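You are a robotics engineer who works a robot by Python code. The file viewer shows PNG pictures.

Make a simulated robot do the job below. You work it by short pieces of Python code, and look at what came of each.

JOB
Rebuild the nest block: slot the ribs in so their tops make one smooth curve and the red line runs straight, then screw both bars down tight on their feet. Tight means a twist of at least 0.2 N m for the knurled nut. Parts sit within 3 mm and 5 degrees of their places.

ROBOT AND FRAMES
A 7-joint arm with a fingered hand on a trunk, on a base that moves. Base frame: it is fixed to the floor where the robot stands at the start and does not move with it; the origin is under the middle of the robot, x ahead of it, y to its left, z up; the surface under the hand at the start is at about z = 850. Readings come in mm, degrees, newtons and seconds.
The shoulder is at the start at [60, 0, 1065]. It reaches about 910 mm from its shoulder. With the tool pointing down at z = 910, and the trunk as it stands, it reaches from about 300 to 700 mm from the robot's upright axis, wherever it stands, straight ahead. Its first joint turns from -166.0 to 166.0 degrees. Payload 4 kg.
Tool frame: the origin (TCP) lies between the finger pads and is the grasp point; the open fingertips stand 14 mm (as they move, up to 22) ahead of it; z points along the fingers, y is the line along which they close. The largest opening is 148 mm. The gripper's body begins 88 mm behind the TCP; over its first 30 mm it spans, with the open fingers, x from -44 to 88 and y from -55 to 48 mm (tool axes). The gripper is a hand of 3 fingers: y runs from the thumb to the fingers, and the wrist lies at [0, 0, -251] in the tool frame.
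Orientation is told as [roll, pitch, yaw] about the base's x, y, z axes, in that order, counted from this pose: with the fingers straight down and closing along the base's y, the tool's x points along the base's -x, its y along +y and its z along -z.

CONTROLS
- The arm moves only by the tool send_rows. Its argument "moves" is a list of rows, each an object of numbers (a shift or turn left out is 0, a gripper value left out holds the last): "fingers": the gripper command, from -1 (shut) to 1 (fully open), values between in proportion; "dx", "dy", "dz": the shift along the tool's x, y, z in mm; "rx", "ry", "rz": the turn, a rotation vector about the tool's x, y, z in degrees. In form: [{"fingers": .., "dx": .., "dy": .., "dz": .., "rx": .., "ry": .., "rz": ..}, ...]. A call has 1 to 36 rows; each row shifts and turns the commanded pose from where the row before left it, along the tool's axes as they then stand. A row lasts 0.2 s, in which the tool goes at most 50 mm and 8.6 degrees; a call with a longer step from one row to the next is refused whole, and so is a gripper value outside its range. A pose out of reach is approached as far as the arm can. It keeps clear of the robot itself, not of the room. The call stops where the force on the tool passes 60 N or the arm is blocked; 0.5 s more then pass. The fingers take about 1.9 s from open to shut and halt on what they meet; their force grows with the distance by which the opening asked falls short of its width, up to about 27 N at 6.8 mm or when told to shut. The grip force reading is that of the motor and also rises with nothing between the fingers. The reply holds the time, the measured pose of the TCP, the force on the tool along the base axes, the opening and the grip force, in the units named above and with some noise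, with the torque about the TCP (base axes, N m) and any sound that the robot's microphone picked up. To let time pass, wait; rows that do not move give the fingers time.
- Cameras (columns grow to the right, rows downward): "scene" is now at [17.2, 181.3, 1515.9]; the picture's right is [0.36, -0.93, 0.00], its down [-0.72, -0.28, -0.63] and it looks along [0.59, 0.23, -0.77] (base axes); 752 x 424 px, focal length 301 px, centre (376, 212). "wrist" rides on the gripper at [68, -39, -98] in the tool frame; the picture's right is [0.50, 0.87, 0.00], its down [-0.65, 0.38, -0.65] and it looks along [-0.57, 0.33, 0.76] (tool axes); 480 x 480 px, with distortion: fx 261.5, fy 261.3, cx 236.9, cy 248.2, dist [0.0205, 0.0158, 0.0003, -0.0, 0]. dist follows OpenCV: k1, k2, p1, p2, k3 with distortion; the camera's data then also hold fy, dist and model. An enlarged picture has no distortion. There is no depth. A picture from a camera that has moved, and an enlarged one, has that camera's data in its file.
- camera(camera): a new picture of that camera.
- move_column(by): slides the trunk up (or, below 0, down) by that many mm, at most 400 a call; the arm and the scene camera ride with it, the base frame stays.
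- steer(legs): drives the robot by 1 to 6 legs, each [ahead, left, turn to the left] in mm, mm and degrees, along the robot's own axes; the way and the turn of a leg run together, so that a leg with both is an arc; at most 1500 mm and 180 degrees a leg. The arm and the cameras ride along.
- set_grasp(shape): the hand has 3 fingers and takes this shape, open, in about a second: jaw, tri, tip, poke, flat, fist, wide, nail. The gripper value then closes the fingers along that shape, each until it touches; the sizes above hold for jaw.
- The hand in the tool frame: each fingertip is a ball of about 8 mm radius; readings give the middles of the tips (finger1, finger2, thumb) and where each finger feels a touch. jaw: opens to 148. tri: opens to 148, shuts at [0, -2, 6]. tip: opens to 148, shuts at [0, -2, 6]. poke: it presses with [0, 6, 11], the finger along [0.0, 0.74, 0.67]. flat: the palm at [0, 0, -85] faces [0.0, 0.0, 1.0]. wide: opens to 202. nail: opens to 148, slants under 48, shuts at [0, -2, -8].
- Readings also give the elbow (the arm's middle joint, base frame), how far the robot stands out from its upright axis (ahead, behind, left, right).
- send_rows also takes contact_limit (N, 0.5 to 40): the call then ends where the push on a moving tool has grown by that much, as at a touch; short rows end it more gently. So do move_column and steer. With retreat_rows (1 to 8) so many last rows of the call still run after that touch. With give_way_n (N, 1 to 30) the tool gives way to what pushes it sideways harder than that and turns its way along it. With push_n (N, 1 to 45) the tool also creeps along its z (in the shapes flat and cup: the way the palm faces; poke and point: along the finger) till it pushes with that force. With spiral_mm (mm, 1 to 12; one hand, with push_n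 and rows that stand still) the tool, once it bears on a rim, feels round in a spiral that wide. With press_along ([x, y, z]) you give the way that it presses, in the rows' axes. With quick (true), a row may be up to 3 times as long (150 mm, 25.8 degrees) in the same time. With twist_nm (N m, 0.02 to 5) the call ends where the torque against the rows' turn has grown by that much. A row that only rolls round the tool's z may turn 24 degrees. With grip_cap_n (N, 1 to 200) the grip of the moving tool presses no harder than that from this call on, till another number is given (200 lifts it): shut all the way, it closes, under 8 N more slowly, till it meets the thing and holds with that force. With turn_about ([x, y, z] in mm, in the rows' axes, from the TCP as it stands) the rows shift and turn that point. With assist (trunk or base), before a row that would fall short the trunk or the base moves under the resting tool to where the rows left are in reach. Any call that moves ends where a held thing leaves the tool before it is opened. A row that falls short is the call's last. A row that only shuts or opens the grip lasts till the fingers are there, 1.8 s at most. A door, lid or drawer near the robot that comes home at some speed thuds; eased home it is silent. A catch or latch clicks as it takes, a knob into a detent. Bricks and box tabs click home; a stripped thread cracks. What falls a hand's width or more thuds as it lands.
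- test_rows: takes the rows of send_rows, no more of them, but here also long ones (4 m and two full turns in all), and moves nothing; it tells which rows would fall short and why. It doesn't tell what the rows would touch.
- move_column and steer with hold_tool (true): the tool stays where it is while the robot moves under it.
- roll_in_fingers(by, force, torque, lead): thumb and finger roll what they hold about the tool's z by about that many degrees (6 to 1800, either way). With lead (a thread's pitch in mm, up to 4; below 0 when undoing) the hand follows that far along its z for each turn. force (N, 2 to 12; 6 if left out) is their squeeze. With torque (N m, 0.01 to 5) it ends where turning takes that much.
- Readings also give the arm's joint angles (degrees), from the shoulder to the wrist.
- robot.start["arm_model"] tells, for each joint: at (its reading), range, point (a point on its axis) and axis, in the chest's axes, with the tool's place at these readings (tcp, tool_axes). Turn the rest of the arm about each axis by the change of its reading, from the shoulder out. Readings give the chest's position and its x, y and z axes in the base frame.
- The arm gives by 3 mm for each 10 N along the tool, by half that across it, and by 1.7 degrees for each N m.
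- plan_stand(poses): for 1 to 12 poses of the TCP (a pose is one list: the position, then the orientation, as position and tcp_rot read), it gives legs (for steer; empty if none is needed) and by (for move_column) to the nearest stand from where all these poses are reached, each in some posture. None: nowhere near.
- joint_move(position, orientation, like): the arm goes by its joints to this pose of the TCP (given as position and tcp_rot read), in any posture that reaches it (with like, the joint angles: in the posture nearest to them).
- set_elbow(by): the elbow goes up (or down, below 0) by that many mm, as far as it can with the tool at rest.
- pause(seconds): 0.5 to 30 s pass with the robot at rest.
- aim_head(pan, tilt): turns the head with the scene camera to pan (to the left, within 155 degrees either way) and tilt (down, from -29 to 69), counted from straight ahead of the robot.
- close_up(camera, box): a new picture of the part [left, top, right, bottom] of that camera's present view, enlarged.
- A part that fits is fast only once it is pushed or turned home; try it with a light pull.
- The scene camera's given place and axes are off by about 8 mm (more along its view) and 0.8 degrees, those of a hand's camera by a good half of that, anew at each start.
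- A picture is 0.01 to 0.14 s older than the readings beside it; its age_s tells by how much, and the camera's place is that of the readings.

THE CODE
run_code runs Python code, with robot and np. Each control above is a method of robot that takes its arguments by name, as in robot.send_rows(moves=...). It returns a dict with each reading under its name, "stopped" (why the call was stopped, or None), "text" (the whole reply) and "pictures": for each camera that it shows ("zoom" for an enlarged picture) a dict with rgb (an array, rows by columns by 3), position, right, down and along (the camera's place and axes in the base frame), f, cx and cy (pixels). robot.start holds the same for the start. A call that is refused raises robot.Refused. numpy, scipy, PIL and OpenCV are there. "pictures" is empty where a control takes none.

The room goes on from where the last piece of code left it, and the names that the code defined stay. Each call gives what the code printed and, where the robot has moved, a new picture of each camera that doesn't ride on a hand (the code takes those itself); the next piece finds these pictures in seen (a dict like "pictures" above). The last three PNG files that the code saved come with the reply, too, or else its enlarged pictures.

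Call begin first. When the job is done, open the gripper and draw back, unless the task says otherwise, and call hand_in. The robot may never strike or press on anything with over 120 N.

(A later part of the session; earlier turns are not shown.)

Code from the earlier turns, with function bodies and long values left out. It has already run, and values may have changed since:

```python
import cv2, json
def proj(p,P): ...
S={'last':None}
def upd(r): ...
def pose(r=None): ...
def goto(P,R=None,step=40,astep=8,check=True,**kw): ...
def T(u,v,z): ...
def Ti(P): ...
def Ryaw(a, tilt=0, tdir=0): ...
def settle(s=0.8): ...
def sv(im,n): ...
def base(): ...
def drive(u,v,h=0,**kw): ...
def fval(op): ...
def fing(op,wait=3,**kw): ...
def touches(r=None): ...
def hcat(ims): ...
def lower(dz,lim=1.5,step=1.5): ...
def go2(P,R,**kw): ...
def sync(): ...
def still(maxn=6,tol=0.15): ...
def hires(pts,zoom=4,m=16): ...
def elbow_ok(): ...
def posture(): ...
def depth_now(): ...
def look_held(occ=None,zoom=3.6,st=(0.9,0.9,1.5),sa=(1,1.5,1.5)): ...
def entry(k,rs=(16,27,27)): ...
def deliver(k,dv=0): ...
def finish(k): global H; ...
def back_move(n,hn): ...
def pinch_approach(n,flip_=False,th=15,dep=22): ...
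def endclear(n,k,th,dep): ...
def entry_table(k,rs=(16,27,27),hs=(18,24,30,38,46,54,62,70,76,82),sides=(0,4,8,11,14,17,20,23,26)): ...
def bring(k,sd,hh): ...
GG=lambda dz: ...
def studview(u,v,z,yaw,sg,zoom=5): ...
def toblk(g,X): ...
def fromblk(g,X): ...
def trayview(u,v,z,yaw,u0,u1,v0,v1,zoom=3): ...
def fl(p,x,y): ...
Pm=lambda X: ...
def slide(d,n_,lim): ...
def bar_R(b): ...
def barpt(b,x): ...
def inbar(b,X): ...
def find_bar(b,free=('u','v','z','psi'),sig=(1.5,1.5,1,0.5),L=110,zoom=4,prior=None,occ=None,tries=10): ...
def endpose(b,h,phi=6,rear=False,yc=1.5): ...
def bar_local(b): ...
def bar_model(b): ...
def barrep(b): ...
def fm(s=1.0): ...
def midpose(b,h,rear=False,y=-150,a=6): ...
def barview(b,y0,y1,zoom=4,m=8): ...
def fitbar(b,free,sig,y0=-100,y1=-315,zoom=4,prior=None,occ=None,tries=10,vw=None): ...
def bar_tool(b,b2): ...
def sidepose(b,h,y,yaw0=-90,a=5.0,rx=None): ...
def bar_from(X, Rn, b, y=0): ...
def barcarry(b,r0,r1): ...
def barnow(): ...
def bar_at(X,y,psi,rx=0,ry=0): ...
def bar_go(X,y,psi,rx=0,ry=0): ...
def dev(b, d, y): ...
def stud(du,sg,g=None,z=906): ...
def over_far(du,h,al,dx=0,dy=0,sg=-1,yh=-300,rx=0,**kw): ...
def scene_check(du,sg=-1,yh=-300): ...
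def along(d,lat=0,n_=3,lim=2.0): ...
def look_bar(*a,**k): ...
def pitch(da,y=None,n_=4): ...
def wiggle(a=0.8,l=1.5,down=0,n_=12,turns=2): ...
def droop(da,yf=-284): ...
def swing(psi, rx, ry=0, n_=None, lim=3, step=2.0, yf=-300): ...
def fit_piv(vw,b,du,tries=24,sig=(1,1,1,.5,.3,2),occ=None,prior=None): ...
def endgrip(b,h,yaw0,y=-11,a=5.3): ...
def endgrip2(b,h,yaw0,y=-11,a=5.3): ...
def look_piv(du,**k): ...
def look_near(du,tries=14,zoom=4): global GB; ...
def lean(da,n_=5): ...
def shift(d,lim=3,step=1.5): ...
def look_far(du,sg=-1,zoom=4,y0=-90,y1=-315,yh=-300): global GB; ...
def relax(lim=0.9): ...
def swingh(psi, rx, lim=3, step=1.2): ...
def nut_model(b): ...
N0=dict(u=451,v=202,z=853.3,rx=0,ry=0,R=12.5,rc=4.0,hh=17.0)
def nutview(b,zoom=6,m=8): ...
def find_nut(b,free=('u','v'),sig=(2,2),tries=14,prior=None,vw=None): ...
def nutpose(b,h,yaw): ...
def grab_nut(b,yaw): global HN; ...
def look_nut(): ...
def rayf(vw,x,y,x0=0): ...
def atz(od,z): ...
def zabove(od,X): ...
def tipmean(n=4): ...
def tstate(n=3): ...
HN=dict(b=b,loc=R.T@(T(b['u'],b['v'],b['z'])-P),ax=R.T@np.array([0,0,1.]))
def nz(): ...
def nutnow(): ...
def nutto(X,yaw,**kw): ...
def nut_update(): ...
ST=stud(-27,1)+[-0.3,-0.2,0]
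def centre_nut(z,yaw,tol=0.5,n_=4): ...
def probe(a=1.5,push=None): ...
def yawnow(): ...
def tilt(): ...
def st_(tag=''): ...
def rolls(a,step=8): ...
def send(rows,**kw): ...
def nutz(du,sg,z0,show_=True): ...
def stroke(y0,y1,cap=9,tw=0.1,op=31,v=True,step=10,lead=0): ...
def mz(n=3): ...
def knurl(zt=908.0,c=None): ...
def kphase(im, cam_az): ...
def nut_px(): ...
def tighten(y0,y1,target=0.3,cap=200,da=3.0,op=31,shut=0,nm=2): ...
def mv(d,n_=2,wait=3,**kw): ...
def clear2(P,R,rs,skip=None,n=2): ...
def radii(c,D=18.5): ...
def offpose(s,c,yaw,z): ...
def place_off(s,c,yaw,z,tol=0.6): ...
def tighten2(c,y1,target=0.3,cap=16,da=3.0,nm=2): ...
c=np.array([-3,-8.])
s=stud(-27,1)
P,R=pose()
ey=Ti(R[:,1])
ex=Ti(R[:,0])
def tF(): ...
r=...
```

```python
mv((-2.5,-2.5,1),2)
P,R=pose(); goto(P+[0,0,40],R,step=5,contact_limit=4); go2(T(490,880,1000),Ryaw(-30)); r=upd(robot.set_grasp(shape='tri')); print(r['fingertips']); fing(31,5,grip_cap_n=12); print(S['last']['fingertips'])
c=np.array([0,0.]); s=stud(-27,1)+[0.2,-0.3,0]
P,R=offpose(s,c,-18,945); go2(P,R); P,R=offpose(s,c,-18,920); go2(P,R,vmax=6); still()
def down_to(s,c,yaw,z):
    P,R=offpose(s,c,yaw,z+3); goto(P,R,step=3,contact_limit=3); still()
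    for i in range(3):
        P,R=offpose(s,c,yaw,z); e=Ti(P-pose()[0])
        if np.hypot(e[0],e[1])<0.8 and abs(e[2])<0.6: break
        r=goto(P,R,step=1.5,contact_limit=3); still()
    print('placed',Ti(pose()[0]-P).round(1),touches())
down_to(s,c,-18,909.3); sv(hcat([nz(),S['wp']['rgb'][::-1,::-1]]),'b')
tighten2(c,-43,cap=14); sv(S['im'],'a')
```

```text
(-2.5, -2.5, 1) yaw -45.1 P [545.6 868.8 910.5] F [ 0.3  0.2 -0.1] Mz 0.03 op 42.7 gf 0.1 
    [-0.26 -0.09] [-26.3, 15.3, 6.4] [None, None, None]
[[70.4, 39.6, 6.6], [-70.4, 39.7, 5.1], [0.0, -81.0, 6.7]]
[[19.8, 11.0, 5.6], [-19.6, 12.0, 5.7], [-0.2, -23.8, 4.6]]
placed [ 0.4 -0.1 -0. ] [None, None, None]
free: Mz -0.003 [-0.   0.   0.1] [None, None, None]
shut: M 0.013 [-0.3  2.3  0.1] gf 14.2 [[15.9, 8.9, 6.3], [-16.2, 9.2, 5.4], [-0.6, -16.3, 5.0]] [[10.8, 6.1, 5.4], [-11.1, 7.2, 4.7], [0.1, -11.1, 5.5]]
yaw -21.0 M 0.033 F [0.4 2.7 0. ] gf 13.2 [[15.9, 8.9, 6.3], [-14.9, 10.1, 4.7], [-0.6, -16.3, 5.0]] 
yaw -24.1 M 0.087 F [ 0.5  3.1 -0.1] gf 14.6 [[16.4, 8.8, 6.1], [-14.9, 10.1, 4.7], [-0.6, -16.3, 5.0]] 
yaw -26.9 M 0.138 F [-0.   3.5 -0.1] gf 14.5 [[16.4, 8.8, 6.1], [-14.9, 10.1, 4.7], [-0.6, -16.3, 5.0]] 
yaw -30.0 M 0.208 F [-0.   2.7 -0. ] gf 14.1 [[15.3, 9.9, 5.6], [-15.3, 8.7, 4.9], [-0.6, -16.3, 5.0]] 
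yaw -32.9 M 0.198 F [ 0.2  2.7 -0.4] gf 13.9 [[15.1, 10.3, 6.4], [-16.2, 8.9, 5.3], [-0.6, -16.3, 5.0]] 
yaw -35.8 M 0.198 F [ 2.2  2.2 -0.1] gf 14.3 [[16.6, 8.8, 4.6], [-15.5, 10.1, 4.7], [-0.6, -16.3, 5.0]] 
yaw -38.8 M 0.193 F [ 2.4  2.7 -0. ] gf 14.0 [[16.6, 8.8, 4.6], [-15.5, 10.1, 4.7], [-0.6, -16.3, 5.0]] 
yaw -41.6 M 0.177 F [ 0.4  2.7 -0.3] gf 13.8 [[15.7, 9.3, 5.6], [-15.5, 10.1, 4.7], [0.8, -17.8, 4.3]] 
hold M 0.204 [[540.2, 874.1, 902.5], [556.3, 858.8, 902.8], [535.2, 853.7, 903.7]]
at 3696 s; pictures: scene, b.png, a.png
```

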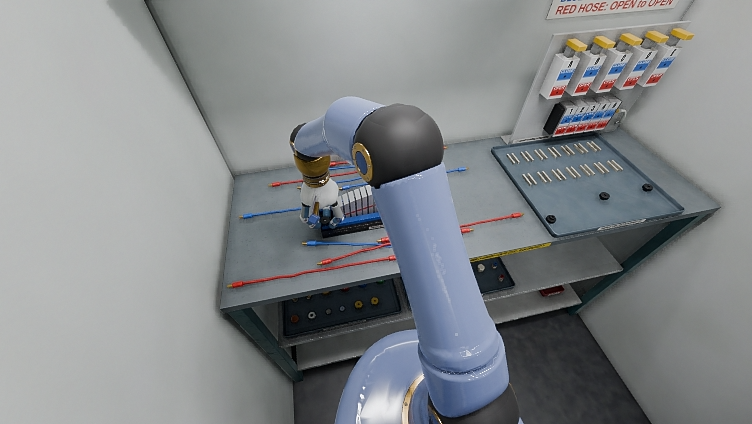

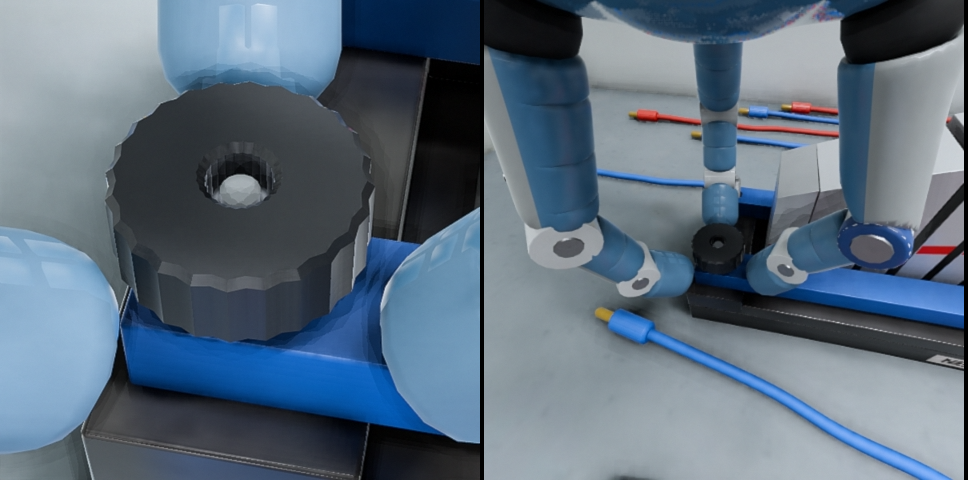

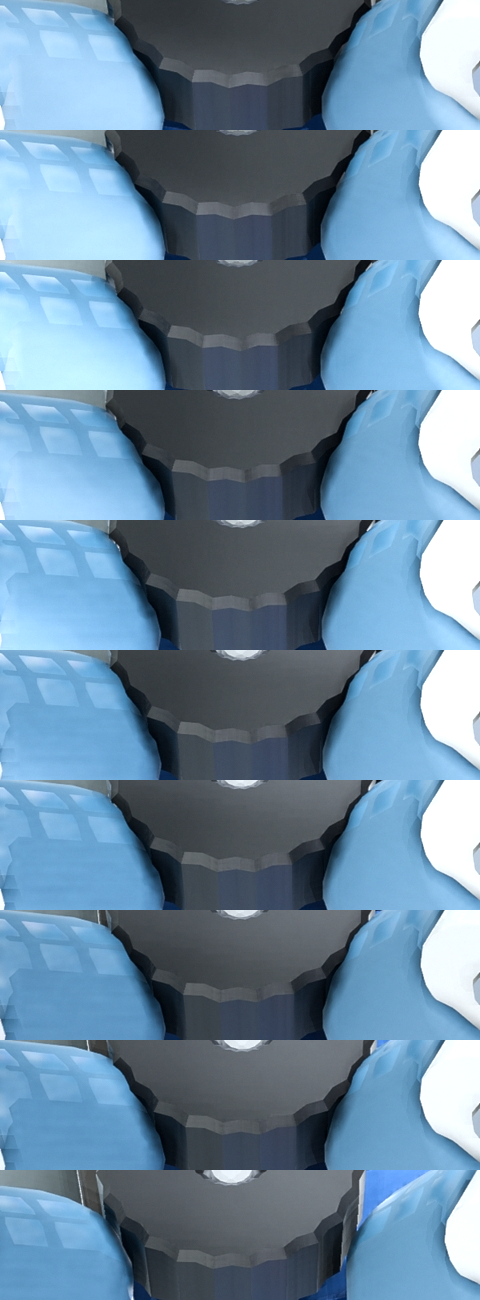

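```python
def back_to(yaw,s,c,z):
    r=send(rolls(yawnow()-yaw,10)+[{}]); still()
    P,R=offpose(s,c,yaw,z); e=Ti(P-pose()[0])
    if np.hypot(e[0],e[1])>1.0 or abs(e[2])>0.7: goto(P,R,step=1.5,contact_limit=3); still()
    print('at',Ti(pose()[0]-P).round(1),touches())
back_to(-14,s,c,909.3); tighten2(c,-43,cap=18,da=3.6); sv(S['im'],'a')
```

```text
at [ 0.8 -0.7  1. ] [None, [556.0, 865.2, 905.1], None]
free: Mz 0.000 [ 1.5  0.2 -0.1] [None, [556.3, 864.7, 903.5], None]
shut: M 0.060 [-1.4 -0.5 -0. ] gf 18.0 [[15.0, 8.1, 5.3], [-17.2, 10.0, 5.2], [-0.4, -15.6, 5.1]] [[11.4, 7.5, 5.3], [-13.4, 6.4, 5.2], [0.6, -11.7, 4.5]]
yaw -17.4 M 0.030 F [-2.7 -0.2  0.2] gf 18.5 [[16.1, 8.1, 5.1], [-17.5, 9.3, 5.6], [-0.4, -15.6, 5.1]] 
yaw -20.9 M 0.085 F [-2.5 -1.8  0. ] gf 17.7 [[16.1, 8.1, 5.1], [-17.2, 8.8, 4.6], [-0.4, -15.6, 5.1]] 
yaw -24.5 M 0.090 F [-3.  -3.5  0.2] gf 18.1 [[16.1, 8.1, 5.1], [-17.1, 9.6, 5.3], [0.4, -15.1, 3.9]] 
yaw -27.9 M 0.160 F [-3.5 -2.7  0.1] gf 17.8 [[16.1, 8.1, 5.1], [-17.1, 9.6, 5.3], [0.4, -15.1, 3.9]] 
SLIP [[-1.4, 19.6, 0.3], [-14.0, 9.5, 4.5], [0.0, -16.5, 5.0]]
at 3714 s; pictures: scene, a.png
```

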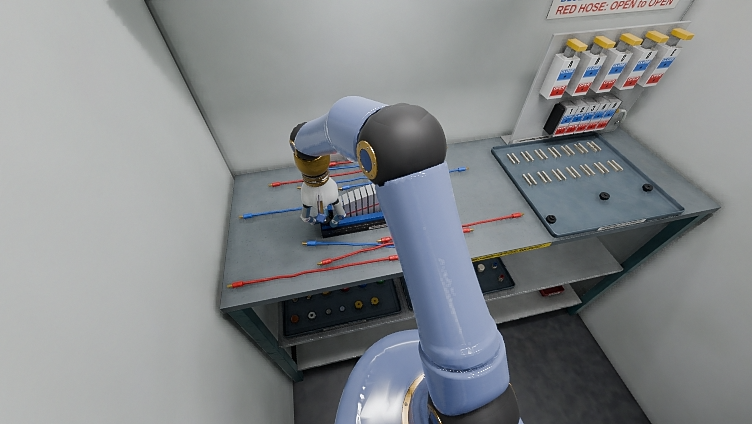

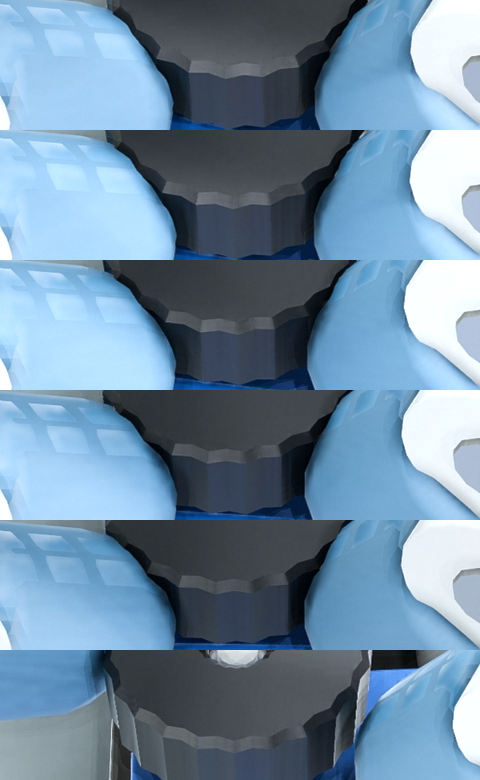

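```python
r=settle(0.6); print(r['text']); sync(); st_(); print(touches()); sv(hcat([nz(),S['wp']['rgb'][::-1,::-1]]),'a')
```

```text
t: 3714.4
position: [306.5, 971.3, 909.0]
tcp_rot: [-0.1, 0.3, -17.2]
force: [2.3, 3.9, 0.4]
mean force: [2.25, 2.6, 0.81]
torque: [0.03, 0.01, -0.06]
opening: 25.8
gripper_force: 0.1
shape: tri
fingertips: [[5.9, 18.9, 1.8], [-15.5, 9.2, 3.7], [0.0, -21.1, 6.9]]
touch: [[3.6, 12.7, 2.1], [-9.4, 6.0, 3.8], -]
joint angles: [-13.0, 35.7, 10.2, 90.8, -7.1, 54.4, -34.3]
elbow: [81.9, 800.9, 1322.9]
trunk travel left (down, up): [-503.0, 87.0]
robot x, y, heading: [-170.3, 676.0, 13.3]
stands out: [597.0, 296.0, 325.0, 286.0]
chest position: [-175.0, 678.2, 1066.9]
chest axes: [[0.9734, 0.2293, -0.0003], [-0.2293, 0.9734, -0.0003], [0.0002, 0.0004, 1.0]]
head pan, tilt: [-10.0, 50.1]
 yaw -31.9 P [543.5 861.7 909.4] F [2.8 1.9 0.8] Mz -0.06 op 25.8 gf 0.1 
[[547.2, 874.3, 907.3], [554.7, 861.8, 905.6], None]
at 3714 s; pictures: scene, a.png
```

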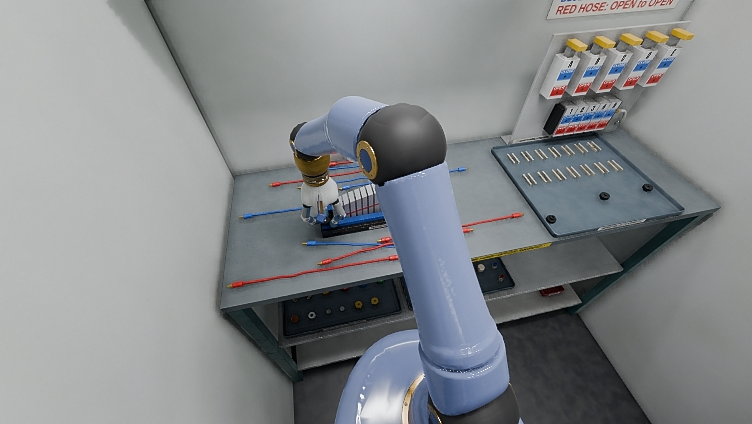

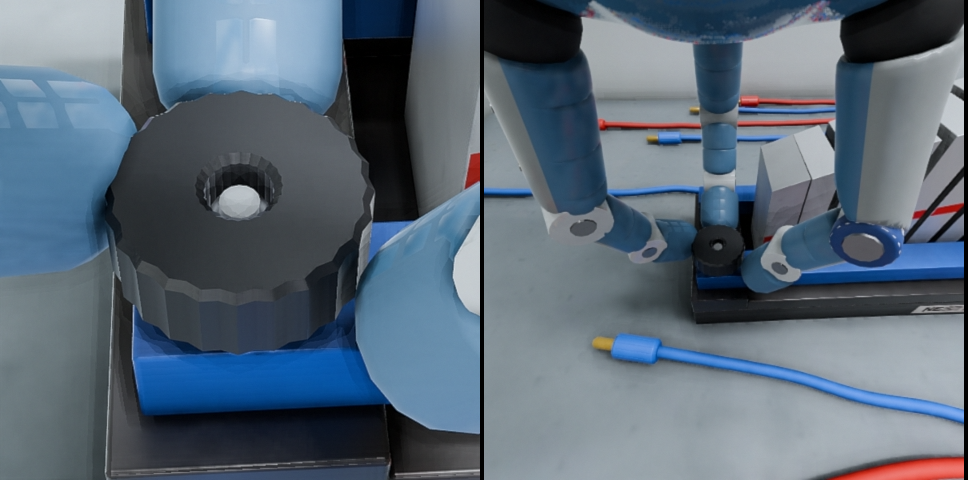

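```python
fing(36,4); sync(); st_(); print(S['last']['fingertips'],touches())
def tighten3(y1,target=0.3,cap=14,da=3.6,nm=2,op=34,c=(0,0)):
    c=np.array(c,float); M0,F0=mz(3); print('free: Mz %.3f'%M0,F0.round(1),touches()); M0=0.5*M0
    def Mn():
        M,F=mz(nm); P,R=pose(); a=Ti(R@np.array([c[0],c[1],0])); return M-M0-(a[0]*(F-F0)[1]-a[1]*(F-F0)[0])/1000,F-F0
    send([{'fingers':-1}]+[{}]*5,grip_cap_n=cap); M,F=Mn(); r=S['last']; t0=np.array(r['fingertips']); print('shut: M %.3f'%M,F.round(1),'gf',r['gripper_force'],r['fingertips'],r.get('touch')); strips=[nz()[240:330]]; Ms=[]; ok=True
    while yawnow()-da>y1-1:
        r=send([{'rz':da/2}]*2+[{}],turn_about=[float(c[0]),float(c[1]),0.]); d=np.abs(np.array(r['fingertips'])-t0).max()
        if d>4.5: print('SLIP',r['fingertips']); ok=False; break
        M,F=Mn(); q=S['last']; print('yaw %.1f'%yawnow(),'M %.2f %.3f'%(r['torque'][2],M),'F',F.round(1),'gf',q['gripper_force'],q['fingertips'],[l for l in (r['text']+q['text']).split('\n') if 'sound' in l or 'crack' in l] or ''); Ms.append(M)
        if np.abs(np.array(q['fingertips'])-t0).max()>4.5 or np.linalg.norm(F)>10: print('SLIP'); ok=False; break
        strips.append(nz()[240:330])
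        if len(Ms)>1 and min(Ms[-2:])>target: break
    if ok: print('hold M %.3f'%np.mean([Mn()[0] for i in range(3)]))
    send([{'fingers':fval(op)}]+[{}]*3); strips.append(nz()[240:330]); S['im']=np.clip(np.vstack(strips).astype(float)*1.4,0,255).astype(np.uint8); return ok,Ms
back_to(-14,s,c,909.0); tighten3(-43); sv(S['im'],'a')
```

```text
yaw -31.8 P [544.3 859.5 909.9] F [0.8 0.4 0.1] Mz 0.0 op 37.1 gf 0.0 
[[23.2, 13.0, 6.3], [-23.1, 12.3, 5.6], [0.0, -26.4, 7.0]] [None, None, None]
at [0.2 0.7 0.9] [None, None, None]
free: Mz -0.013 [-0.2  0.1  0.1] [None, None, None]
shut: M 0.082 [ 0.7 -1.3 -0.1] gf 13.8 [[15.4, 8.5, 5.0], [-15.5, 10.1, 4.3], [0.3, -18.1, 4.6]] [[11.0, 7.0, 5.3], [-11.5, 5.8, 5.1], [1.1, -12.8, 4.5]]
yaw -17.1 M 0.07 0.107 F [ 0.2 -0.9 -0.2] gf 14.3 [[15.4, 8.5, 5.0], [-16.3, 8.2, 5.5], [0.3, -18.1, 4.6]] 
yaw -20.5 M 0.09 0.072 F [-0.3 -0.9  0.2] gf 14.1 [[15.4, 8.5, 5.0], [-16.3, 8.2, 5.5], [0.3, -18.1, 4.6]] 
yaw -24.5 M 0.08 0.057 F [-0.2 -0.6 -0.1] gf 14.0 [[14.3, 10.0, 4.6], [-14.4, 9.2, 5.8], [0.3, -18.1, 4.6]] 
yaw -28.1 M 0.10 0.052 F [ 0.6 -0.6 -0.2] gf 14.3 [[15.4, 8.8, 4.4], [-14.4, 9.2, 5.8], [-0.4, -17.6, 4.7]] 
yaw -31.6 M 0.08 0.107 F [ 0.7 -1.  -0.1] gf 14.0 [[15.4, 8.8, 4.4], [-14.4, 9.2, 5.8], [-0.4, -17.6, 4.7]] 
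yaw -34.9 M 0.11 0.157 F [-0.  -1.1  0. ] gf 14.3 [[16.4, 8.2, 5.2], [-14.4, 9.2, 5.8], [0.1, -17.5, 5.2]] 
yaw -38.5 M 0.17 0.187 F [-0.  -1.4 -0.2] gf 13.5 [[16.4, 8.2, 5.2], [-16.2, 8.4, 5.6], [0.1, -17.5, 5.2]] 
yaw -41.9 M 0.24 0.222 F [-0.7 -0.5  0.2] gf 14.0 [[16.5, 9.1, 4.9], [-15.7, 8.8, 4.6], [0.1, -17.5, 5.2]] 
hold M 0.213
at 3743 s; pictures: scene, a.png
```

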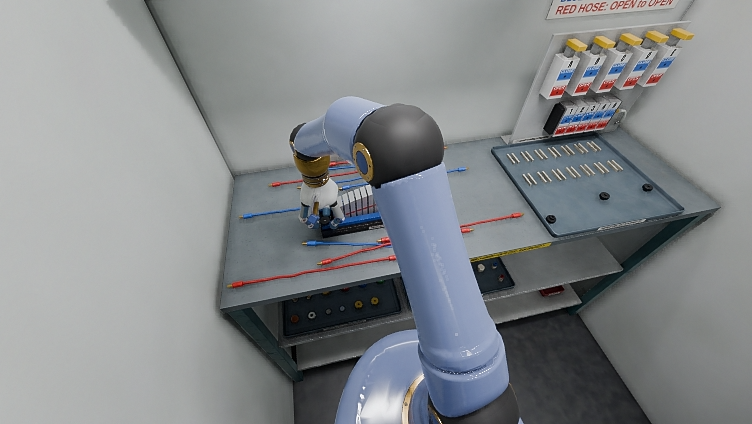

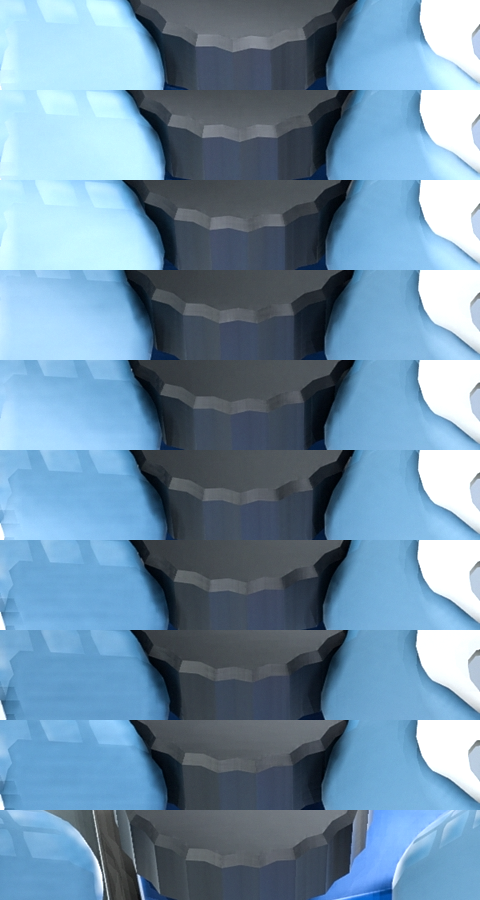

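```python
def feel(dirn,lim):
    while (yawnow()-lim)*dirn>1:
        r=send([{'rz':float(dirn)}]*2+[{}]*1)
        if r.get('touch') and any(r['touch']): print('touch at yaw %.1f'%yawnow(),touches(),Ti(r['force']).round(1)); send([{'rz':-2.*dirn}]*2+[{}]); return
    print('free to %.1f'%yawnow())
still(); st_(); feel(1,-60)
send(rolls(yawnow()+14,10)+[{}]); still(); st_(); feel(-1,6); still(); st_()
```

```text
yaw -42.3 P [542.4 860.8 910.2] F [0.7 0.1 0.3] Mz 0.04 op 34.3 gf 0.0 
touch at yaw -48.3 [None, [588.0, 838.6, 935.2], None] [0.3 1.5 0.6]
 yaw -14.0 P [541.6 862.3 908.7] F [-0.4 -0.4  0.3] Mz -0.01 op 35.8 gf 0.1 
touch at yaw 2.1 [None, None, [551.9, 817.1, 937.9]] [-1.2 -0.3  0.8]
 yaw -1.8 P [541.2 862.3 909.4] F [-0.2  0.3  0. ] Mz -0.01 op 35.6 gf 0.1
at 3757 s; pictures: scene
```

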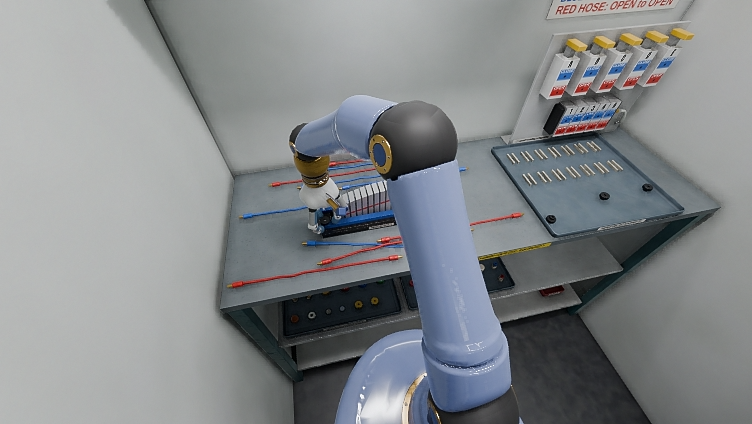

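```python
back_to(-4,s,c,909.0); tighten3(-44,da=4); sv(S['im'],'a')
```

```text
at [0.5 0.7 0.4] [None, None, None]
free: Mz -0.003 [-0.1  0.1 -0.2] [None, None, None]
shut: M -0.008 [0.4 1.8 0.3] gf 9.5 [[16.4, 10.1, 4.8], [-16.0, 9.9, 4.7], [-0.5, -17.1, 5.5]] [[10.9, 6.9, 4.8], [-11.5, 6.5, 5.2], [-0.1, -10.7, 4.4]]
yaw -8.1 M 0.04 0.042 F [ 0.5  2.1 -0.1] gf 14.4 [[15.4, 8.8, 5.6], [-15.2, 10.0, 5.1], [-0.5, -17.1, 5.5]] 
yaw -11.8 M 0.15 0.122 F [0.2 2.8 0.5] gf 13.6 [[15.4, 8.8, 5.6], [-15.2, 10.0, 5.1], [-0.5, -17.1, 5.5]] 
yaw -15.6 M 0.24 0.247 F [-0.3  2.7 -1.4] gf 14.3 [[14.9, 9.6, 4.7], [-15.7, 8.4, 5.6], [-0.5, -17.1, 5.5]] 
yaw -19.6 M 0.27 0.277 F [-0.8  3.7 -0.1] gf 13.9 [[16.0, 10.5, 4.7], [-15.7, 8.4, 5.6], [-0.5, -17.1, 5.5]] 
SLIP [[17.5, 9.6, 5.1], [-16.7, 4.5, 3.8], [0.3, -15.8, 5.0]]
at 3775 s; pictures: scene, a.png
```

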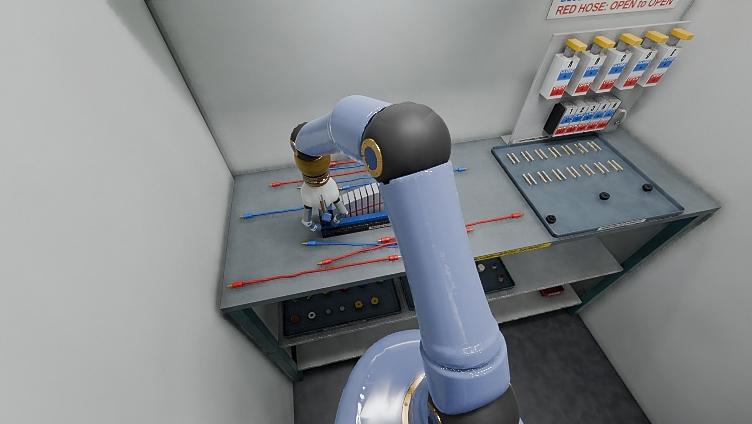

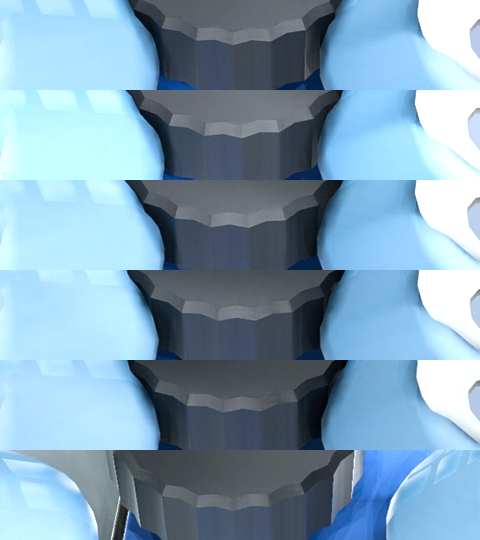

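```python
sync(); print(S['last']['fingertips'],touches())
goto(T(541.8,862,911),Ryaw(-28),step=2,contact_limit=4); goto(T(541.8,862,950),Ryaw(-28),step=5,contact_limit=4); go2(T(465,840,960),Ryaw(-30)); go2(T(465,690,960),Ryaw(-30))
drive(0,105); print(base(),Ti(pose()[0]))
N3={**N0,'u':495,'v':31}; fing(38,3,grip_cap_n=6)
P,R=nutpose(N3,50,-30); go2(P,R); print(elbow_ok()); N3=find_nut(N3); sv(hcat([S['im'],S['wp']['rgb'][::-1,::-1]]),'a')
```

```text
[[21.5, 12.7, 6.0], [-22.3, 12.9, 5.6], [-0.5, -24.7, 5.4]] [None, None, None]
(array([ -4.73, 112.85]), -1.6000000000000014) [456.96 104.13 958.5 ]
[ 235.62   70.86 1351.3 ]
{'u': 492.47, 'v': 31.29, 'z': 853.3, 'rx': 0.0, 'ry': 0.0, 'R': 12.65, 'rc': 3.3, 'med': 0.73, 'n': 85.0, 'N': 128.0, 'sc': 46.04}
at 3792 s; pictures: scene, a.png
```

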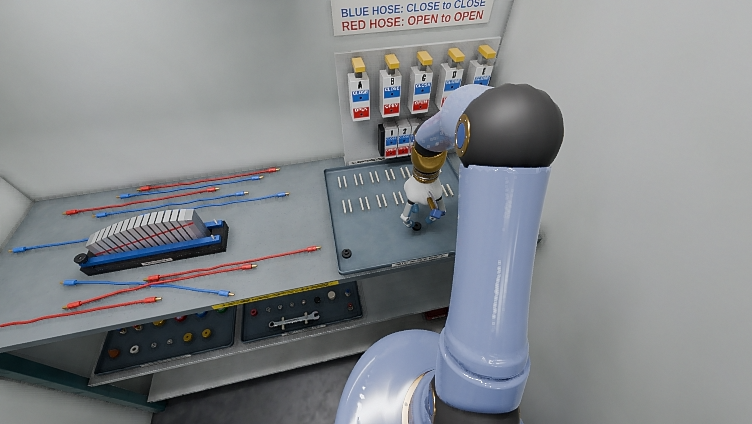

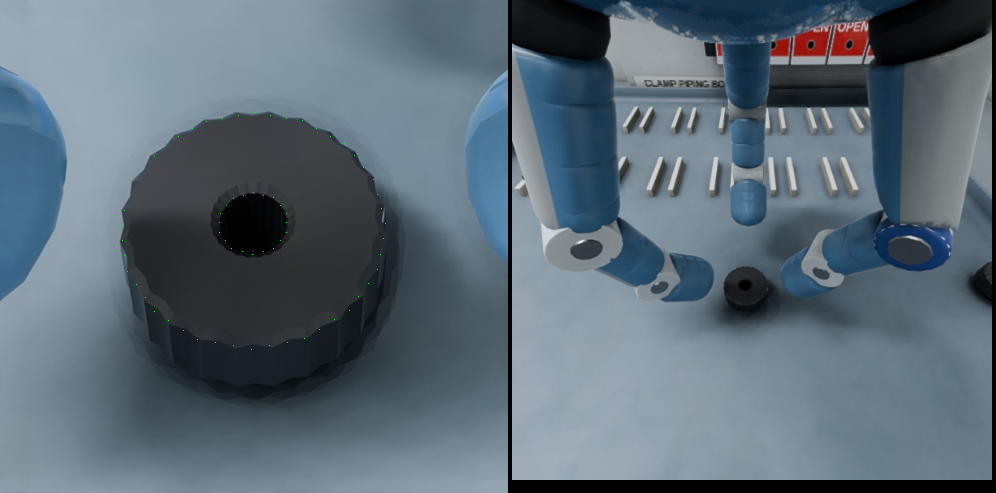

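```python
def pick_nut(b,yaw):
    global HN
    R=Ryaw(yaw); off=R@np.array([0.5,-1.2,0])
    P,_=nutpose(b,22,yaw); go2(P-off,R,vmax=8); b=find_nut(b,sig=(1,1),tries=8)
    P,_=nutpose(b,13.5,yaw); goto(P-off,R,step=2,contact_limit=2); b=find_nut(b,sig=(1,1),tries=8)
    lower(7,lim=1.2,step=0.8); b=find_nut(b,sig=(1,1),tries=8)
    e=T(b['u'],b['v'],0)-off-pose()[0]; e[2]=0; print('centre err',Ti(e),'z',pose()[0][2],touches())
    if np.linalg.norm(e)>1.2: goto(pose()[0]+e,R,step=1.5,contact_limit=3); still()
    fing(26,2,grip_cap_n=6); fing(10,5,grip_cap_n=6); settle(0.8); still(); tstate()
    if not S['last'].get('touch') or not all(S['last']['touch']): raise RuntimeError('no grip')
    b=find_nut(b,sig=(1,1),tries=10); P,R=pose(); HN=dict(b=b,loc=R.T@(T(b['u'],b['v'],b['z'])-P),ax=np.array([0,0,-1.])); print(HN['loc']); ims=[nz()]
    goto(P+[0,0,4],R,step=2); rows=[{'dz':-8},{'dz':8},{'dx':12},{'dx':-12},{'dy':12},{'dy':-12},{'rz':8},{'rz':-8}]
    r=send(rows); print(r['stopped']); settle(3); still(); tstate(); ims.append(nz()); S['im']=hcat(ims)
pick_nut(N3,-30); sv(S['im'],'a')
```

```text
{'u': 493.17, 'v': 32.21, 'z': 853.3, 'rx': 0.0, 'ry': 0.0, 'R': 12.65, 'rc': 3.3, 'med': 0.61, 'n': 87.0, 'N': 126.0, 'sc': 45.82}
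{'u': 491.47, 'v': 30.84, 'z': 853.3, 'rx': 0.0, 'ry': 0.0, 'R': 12.65, 'rc': 3.3, 'med': 0.56, 'n': 74.0, 'N': 115.0, 'sc': 42.32}
lowered 3.8 stop stopped in row 7: the force on the tool changed by as much as was asked; the commanded pose now lies on the row's line, as far along as the tool got F [-0.12  0.4   0.94]
{'u': 493.38, 'v': 32.05, 'z': 853.3, 'rx': 0.0, 'ry': 0.0, 'R': 12.65, 'rc': 3.3, 'med': 0.97, 'n': 63.0, 'N': 120.0, 'sc': 40.9}
centre err [0.79 0.68 0.  ] z 870.632 [[478.2, 53.6, 855.0], None, None]
t 3805.1 op 28.3 gf 6.2 tips [[14.7, 9.3, 3.7], [-15.7, 8.5, 3.8], [-0.1, -20.5, 5.0]] touch [[9.6, 5.8, 5.1], [-11.1, 6.1, 4.2], [0.4, -13.6, 4.7]]
{'u': 492.28, 'v': 29.46, 'z': 853.3, 'rx': 0.0, 'ry': 0.0, 'R': 12.65, 'rc': 3.3, 'med': 0.9, 'n': 61.0, 'N': 105.0, 'sc': 36.31}
[-0.11 -3.01 16.93]
None
t 3813.2 op 27.7 gf 6.1 tips [[15.1, 8.6, 4.8], [-15.5, 10.6, 4.2], [-0.1, -20.5, 5.0]] touch [[10.6, 6.0, 4.9], [-10.9, 6.3, 4.1], [0.0, -14.0, 4.8]]
at 3813 s; pictures: scene, a.png
```

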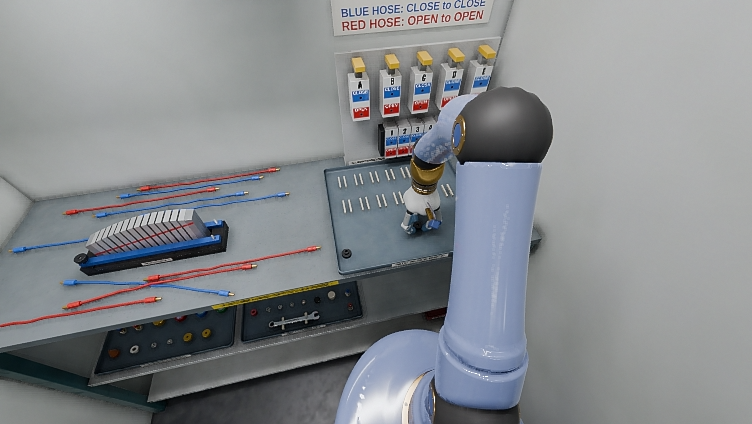

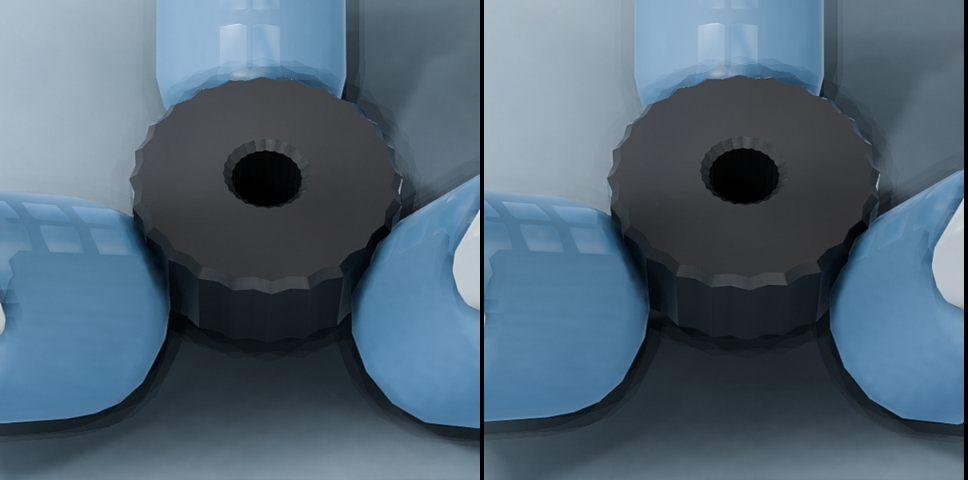

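```python
def regrip_nut(b,yaw,up=0.8):
    global HN
    lower(8,lim=1.2,step=0.8); fing(33,4); still(); b=find_nut(b,sig=(1,1),tries=8); R=Ryaw(yaw); off=R@np.array([0.5,-1.2,0])
    e=T(b['u'],b['v'],0)-off-pose()[0]; e[2]=up; print('err',Ti(e),touches()); goto(pose()[0]+e,R,step=1.5,contact_limit=3); still(); print('z',pose()[0][2],touches())
    fing(10,6,grip_cap_n=6); settle(0.8); still(); tstate()
    b=find_nut(b,sig=(1,1),tries=10); P,R=pose(); HN=dict(b=b,loc=R.T@(T(b['u'],b['v'],b['z'])-P),ax=np.array([0,0,-1.])); print(HN['loc']); ims=[nz()]
    goto(P+[0,0,4],R,step=2); rows=[{'dz':-8},{'dz':8},{'dx':12},{'dx':-12},{'dy':12},{'dy':-12},{'rz':8},{'rz':-8}]
    r=send(rows); print(r['stopped']); settle(3); still(); tstate(); ims.append(nz()); S['im']=hcat(ims)
regrip_nut(HN['b'],-30); sv(S['im'],'a')
```

```text
lowered 5.6 stop stopped in row 8: the force on the tool changed by as much as was asked; the commanded pose now lies on the row's line, as far along as the tool got F [-0.11 -0.06  1.11]
{'u': 491.52, 'v': 29.28, 'z': 853.3, 'rx': 0.0, 'ry': 0.0, 'R': 12.65, 'rc': 3.3, 'med': 0.79, 'n': 79.0, 'N': 124.0, 'sc': 43.76}
err [-0.79 -0.72  0.8 ] [None, None, None]
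z 869.241 [None, None, None]
t 3824.8 op 25.3 gf 5.7 tips [[16.0, 9.0, 5.1], [-16.2, 8.7, 5.0], [0.4, -19.2, 5.0]] touch [[11.0, 6.4, 4.6], [-10.8, 6.0, 4.8], [0.1, -13.6, 5.3]]
{'u': 490.54, 'v': 29.88, 'z': 853.3, 'rx': 0.0, 'ry': 0.0, 'R': 12.65, 'rc': 3.3, 'med': 1.0, 'n': 60.0, 'N': 120.0, 'sc': 40.69}
[ 1.34 -1.87 15.83]
None
t 3833.2 op 23.9 gf 5.9 tips [[16.5, 7.9, 5.0], [-16.0, 9.0, 5.9], [0.1, -19.0, 5.2]] touch [[11.1, 5.1, 4.8], [-11.3, 4.9, 4.5], [-0.2, -13.3, 5.9]]
at 3833 s; pictures: scene, a.png
```

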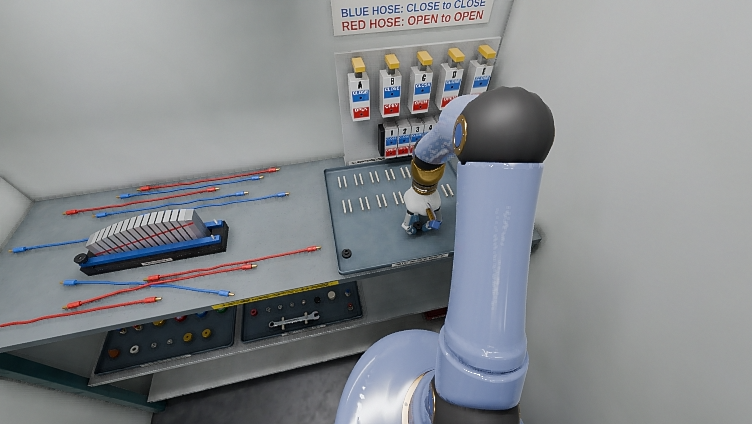

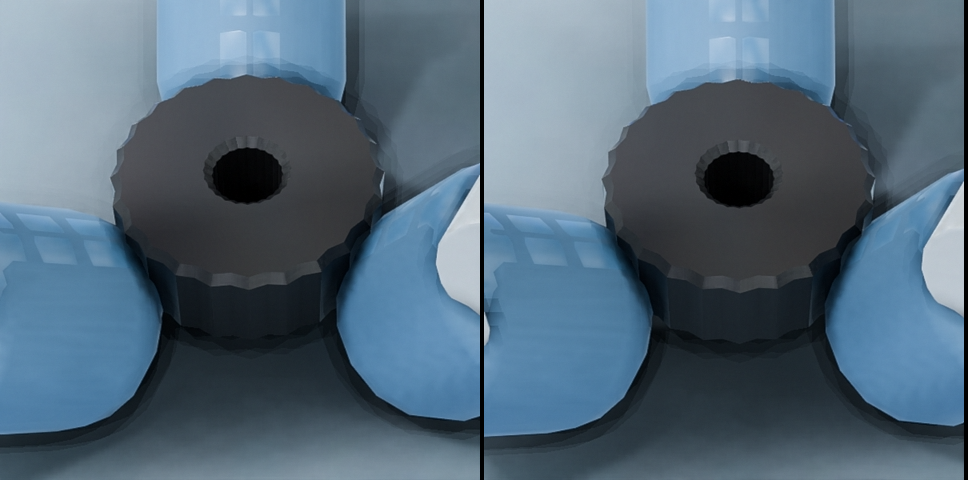

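```python
im0=nz(); settle(15); tstate(); im1=nz()
P,R=pose(); go2(P+[0,0,20],R,vmax=5); go2(T(462,60,912),R,vmax=8); still(); tstate(); sv(hcat([im0,im1,nz()]),'a')
for y in range(-65,0,5):
    print(y,[[x for x in clear2(T(*stud(-27,-1,z=z_)),Ryaw(y),[r_]*3,(-27,-1),n=5) if 'bar' not in x[1]][0] for z_,r_ in ((923,19),(909,19),(909,24))])
```

```text
t 3849.7 op 24.3 gf 6.1 tips [[16.3, 8.8, 5.2], [-15.6, 8.7, 4.5], [0.0, -18.3, 4.9]] touch [[10.9, 5.7, 5.2], [-11.0, 5.8, 5.2], [0.1, -12.6, 5.2]]
t 3856.8 op 24.3 gf 5.9 tips [[16.3, 8.8, 5.2], [-15.6, 8.7, 4.5], [-0.4, -18.9, 4.9]] touch [[11.0, 5.5, 5.0], [-11.1, 6.1, 5.1], [0.2, -13.1, 5.2]]
-65 [(-8.2, 'b2', 0), (-8.2, 'b2', 0), (-8.6, 'f3', 0)]
-60 [(-3.8, 'b2', 0), (-3.8, 'b2', 0), (-4.2, 'f3', 0)]
-55 [(0.0, 'endR', 2), (0.0, 'endR', 2), (0.3, 'endR', 2)]
-50 [(2.0, 'endR', 2), (2.0, 'endR', 2), (2.6, 'endR', 2)]
-45 [(4.0, 'endR', 2), (4.0, 'endR', 2), (4.9, 'endR', 2)]
-40 [(5.9, 'endR', 2), (5.9, 'endR', 2), (7.2, 'endR', 2)]
-35 [(7.8, 'endR', 2), (7.8, 'endR', 2), (7.0, 'nut27,-1', 11)]
-30 [(9.6, 'endR', 2), (9.6, 'endR', 2), (6.5, 'nut27,-1', 11)]
-25 [(8.4, 'endR', 10), (8.4, 'endR', 10), (6.8, 'nut27,-1', 11)]
-20 [(4.0, 'endR', 10), (4.0, 'endR', 10), (4.9, 'endR', 10)]
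-15 [(-0.4, 'endR', 10), (-0.4, 'endR', 10), (0.6, 'endR', 10)]
-10 [(-4.8, 'endR', 10), (-4.8, 'endR', 10), (-3.7, 'endR', 10)]
-5 [(-9.1, 'endR', 10), (-9.1, 'endR', 10), (-7.4, 'endR', 10)]
at 3857 s; pictures: scene, a.png
```

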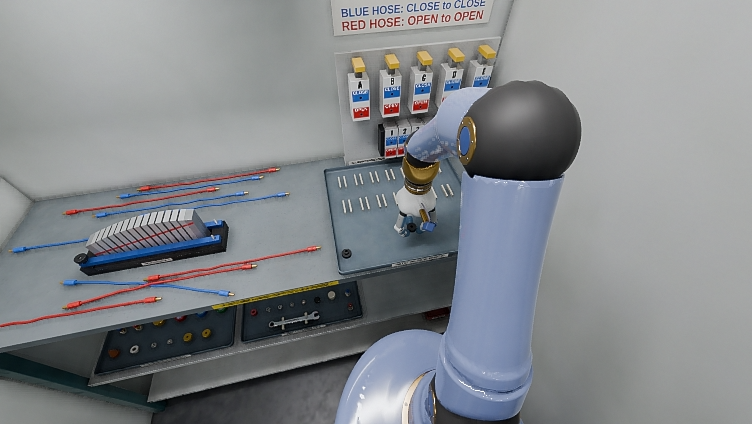

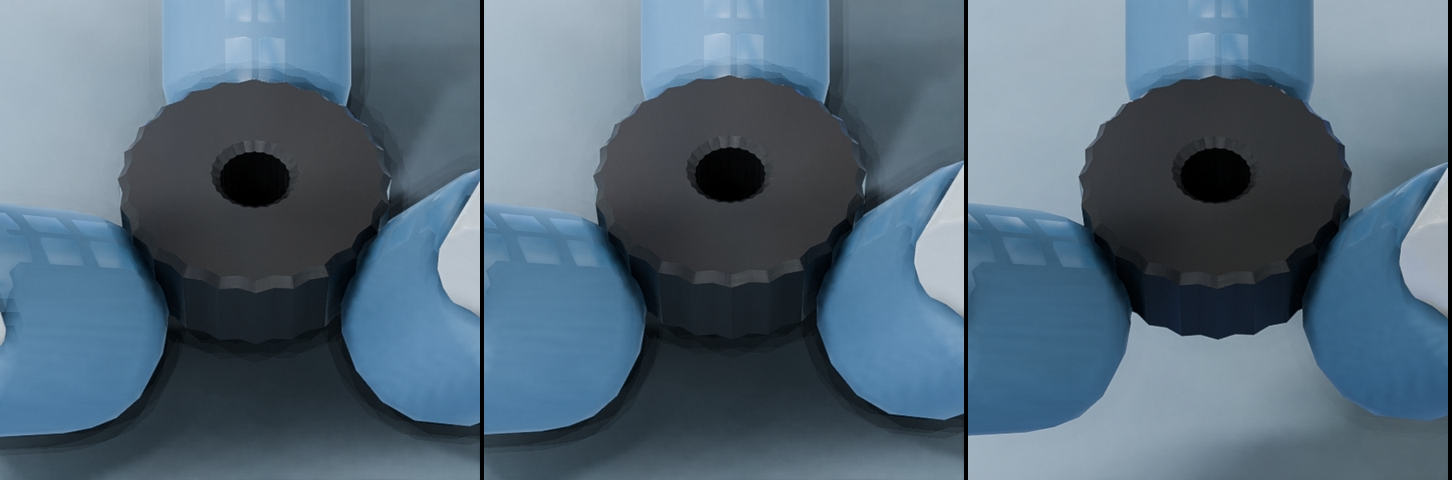

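```python
drive(0,590); print(base(),Ti(pose()[0])); still(); tstate()
HN['loc']=np.array([1.0,-1.6,16.5])
go2(T(470,555,940),Ryaw(-35),vmax=10)
def over_stud(du,sg,yaw,frm):
    global ST
    s=stud(du,sg); nutto([s[0]+frm[0],s[1]+frm[1],926],yaw,vmax=10); nutto([s[0],s[1],925],yaw,vmax=6); still(); look_stud(du,sg)
def look_stud(du,sg):
    s=stud(du,sg); nut_update(); im1=S['im']
    vw=hires([T(s[0]+a_,s[1]+b_,z_) for a_ in (-20,20) for b_ in (-20,20) for z_ in (880,915)],zoom=6,m=4); S['sv']=vw
    im=vw['rgb'].copy()
    for zz in (906,891.3): q=proj(vw,T(s[0],s[1],zz)); cv2.drawMarker(im,(int(q[0]),int(q[1])),(255,0,0),0,9,1); print(zz,im.shape[1]-q[0],im.shape[0]-q[1])
    sv(hcat([im[::-1,::-1],im1]),'a'); sv(S['wp']['rgb'][::-1,::-1],'b'); print(nutnow()[1],s)
over_stud(-27,-1,-35,(-30,-5))
```

```text
(array([ -1.72, 587.74]), -1.5) [466.72 536.06 911.2 ]
t 3863.2 op 24.4 gf 6.2 tips [[15.6, 9.0, 5.5], [-15.6, 8.7, 4.5], [-0.1, -17.7, 4.7]] touch [[10.8, 6.1, 5.1], [-10.7, 5.9, 4.9], [-0.2, -12.8, 5.3]]
{'u': 544.79, 'v': 563.0, 'z': 929.11, 'rx': 0.38, 'ry': 0.32, 'R': 12.65, 'rc': 3.3, 'med': 0.78, 'n': 69.0, 'N': 119.0, 'sc': 42.42}
jump [-1.52 -0.08  1.68] loc [ 2.21 -2.53 14.83]
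906 247.2881764465347 259.40460231651434
891.3 249.28570110309522 330.81729185293284
[544.7  563.11 929.11] [545.66 562.56 906.  ]
at 3872 s; pictures: scene, a.png, b.png
```

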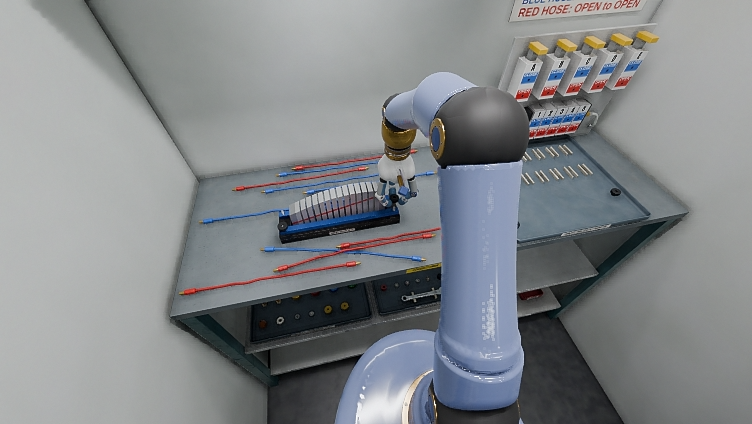

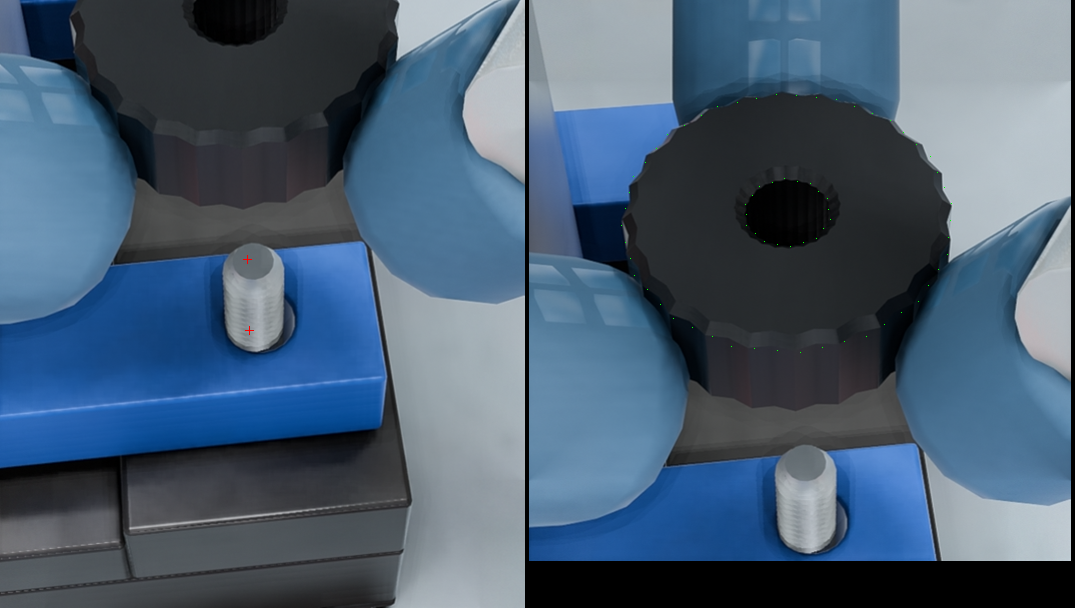

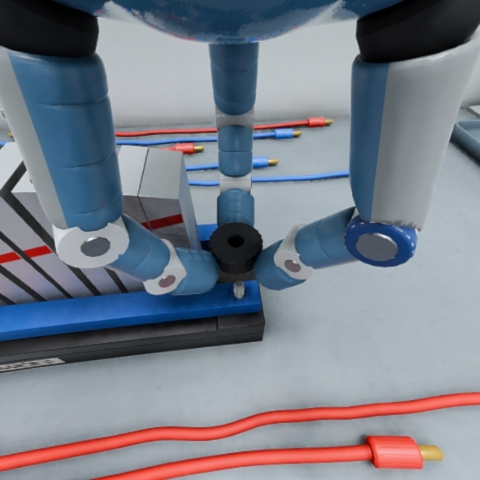

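```python
def stud_from(x,y): return atz(rayf(S['sv'],x,y),906)
ST=stud_from(254,263); print(ST); HN['loc']=np.array([0.7,-0.8,17.0])
def insert_nut(yaw):
    nutto([ST[0],ST[1],911],yaw,vmax=4); still(); centre_nut(908.5,yaw)
    for i in range(8):
        z=nutnow()[1][2]; st=lower(max(0.8,z-894.5),lim=1.5,step=0.8); F=Ti(S['last']['mean force']); still(); X=nutnow()[1]-ST; print('nut-stud',X.round(1))
        if X[2]<-9.5: break
        d=np.array([F[0],F[1],0]); 
        if np.linalg.norm(d)>0.25: d=d/np.linalg.norm(d)*1.0
        else: d=np.array([np.cos(i*2.1),np.sin(i*2.1),0])*1.0
        shift(d,lim=3,step=1.1); still()
    tstate(); fm()
insert_nut(-35); sv(hcat([nz(),S['wp']['rgb'][::-1,::-1]]),'a')
```

```text
[545.21 561.95 906.  ]
nut-stud [-0.16  1.25  3.04]
lowered 13.9 stop stopped in row 18: the force on the tool changed by as much as was asked; the commanded pose now lies on the row's line, as far along as the tool got F [-0.42 -1.08 -1.55]
nut-stud [ 0.5  0.  -9.9]
t 3888.4 op 24.6 gf 6.1 tips [[16.3, 9.0, 4.6], [-16.5, 7.9, 4.8], [0.3, -18.7, 4.7]] touch [[11.5, 5.0, 5.5], [-10.9, 5.0, 4.5], [-0.3, -14.3, 5.4]]
F [-0.26 -1.14 -1.18] M [-0.01 -0.02  0.02] gf 5.8 op 24.6 z 912.1
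at 3889 s; pictures: scene, a.png
```

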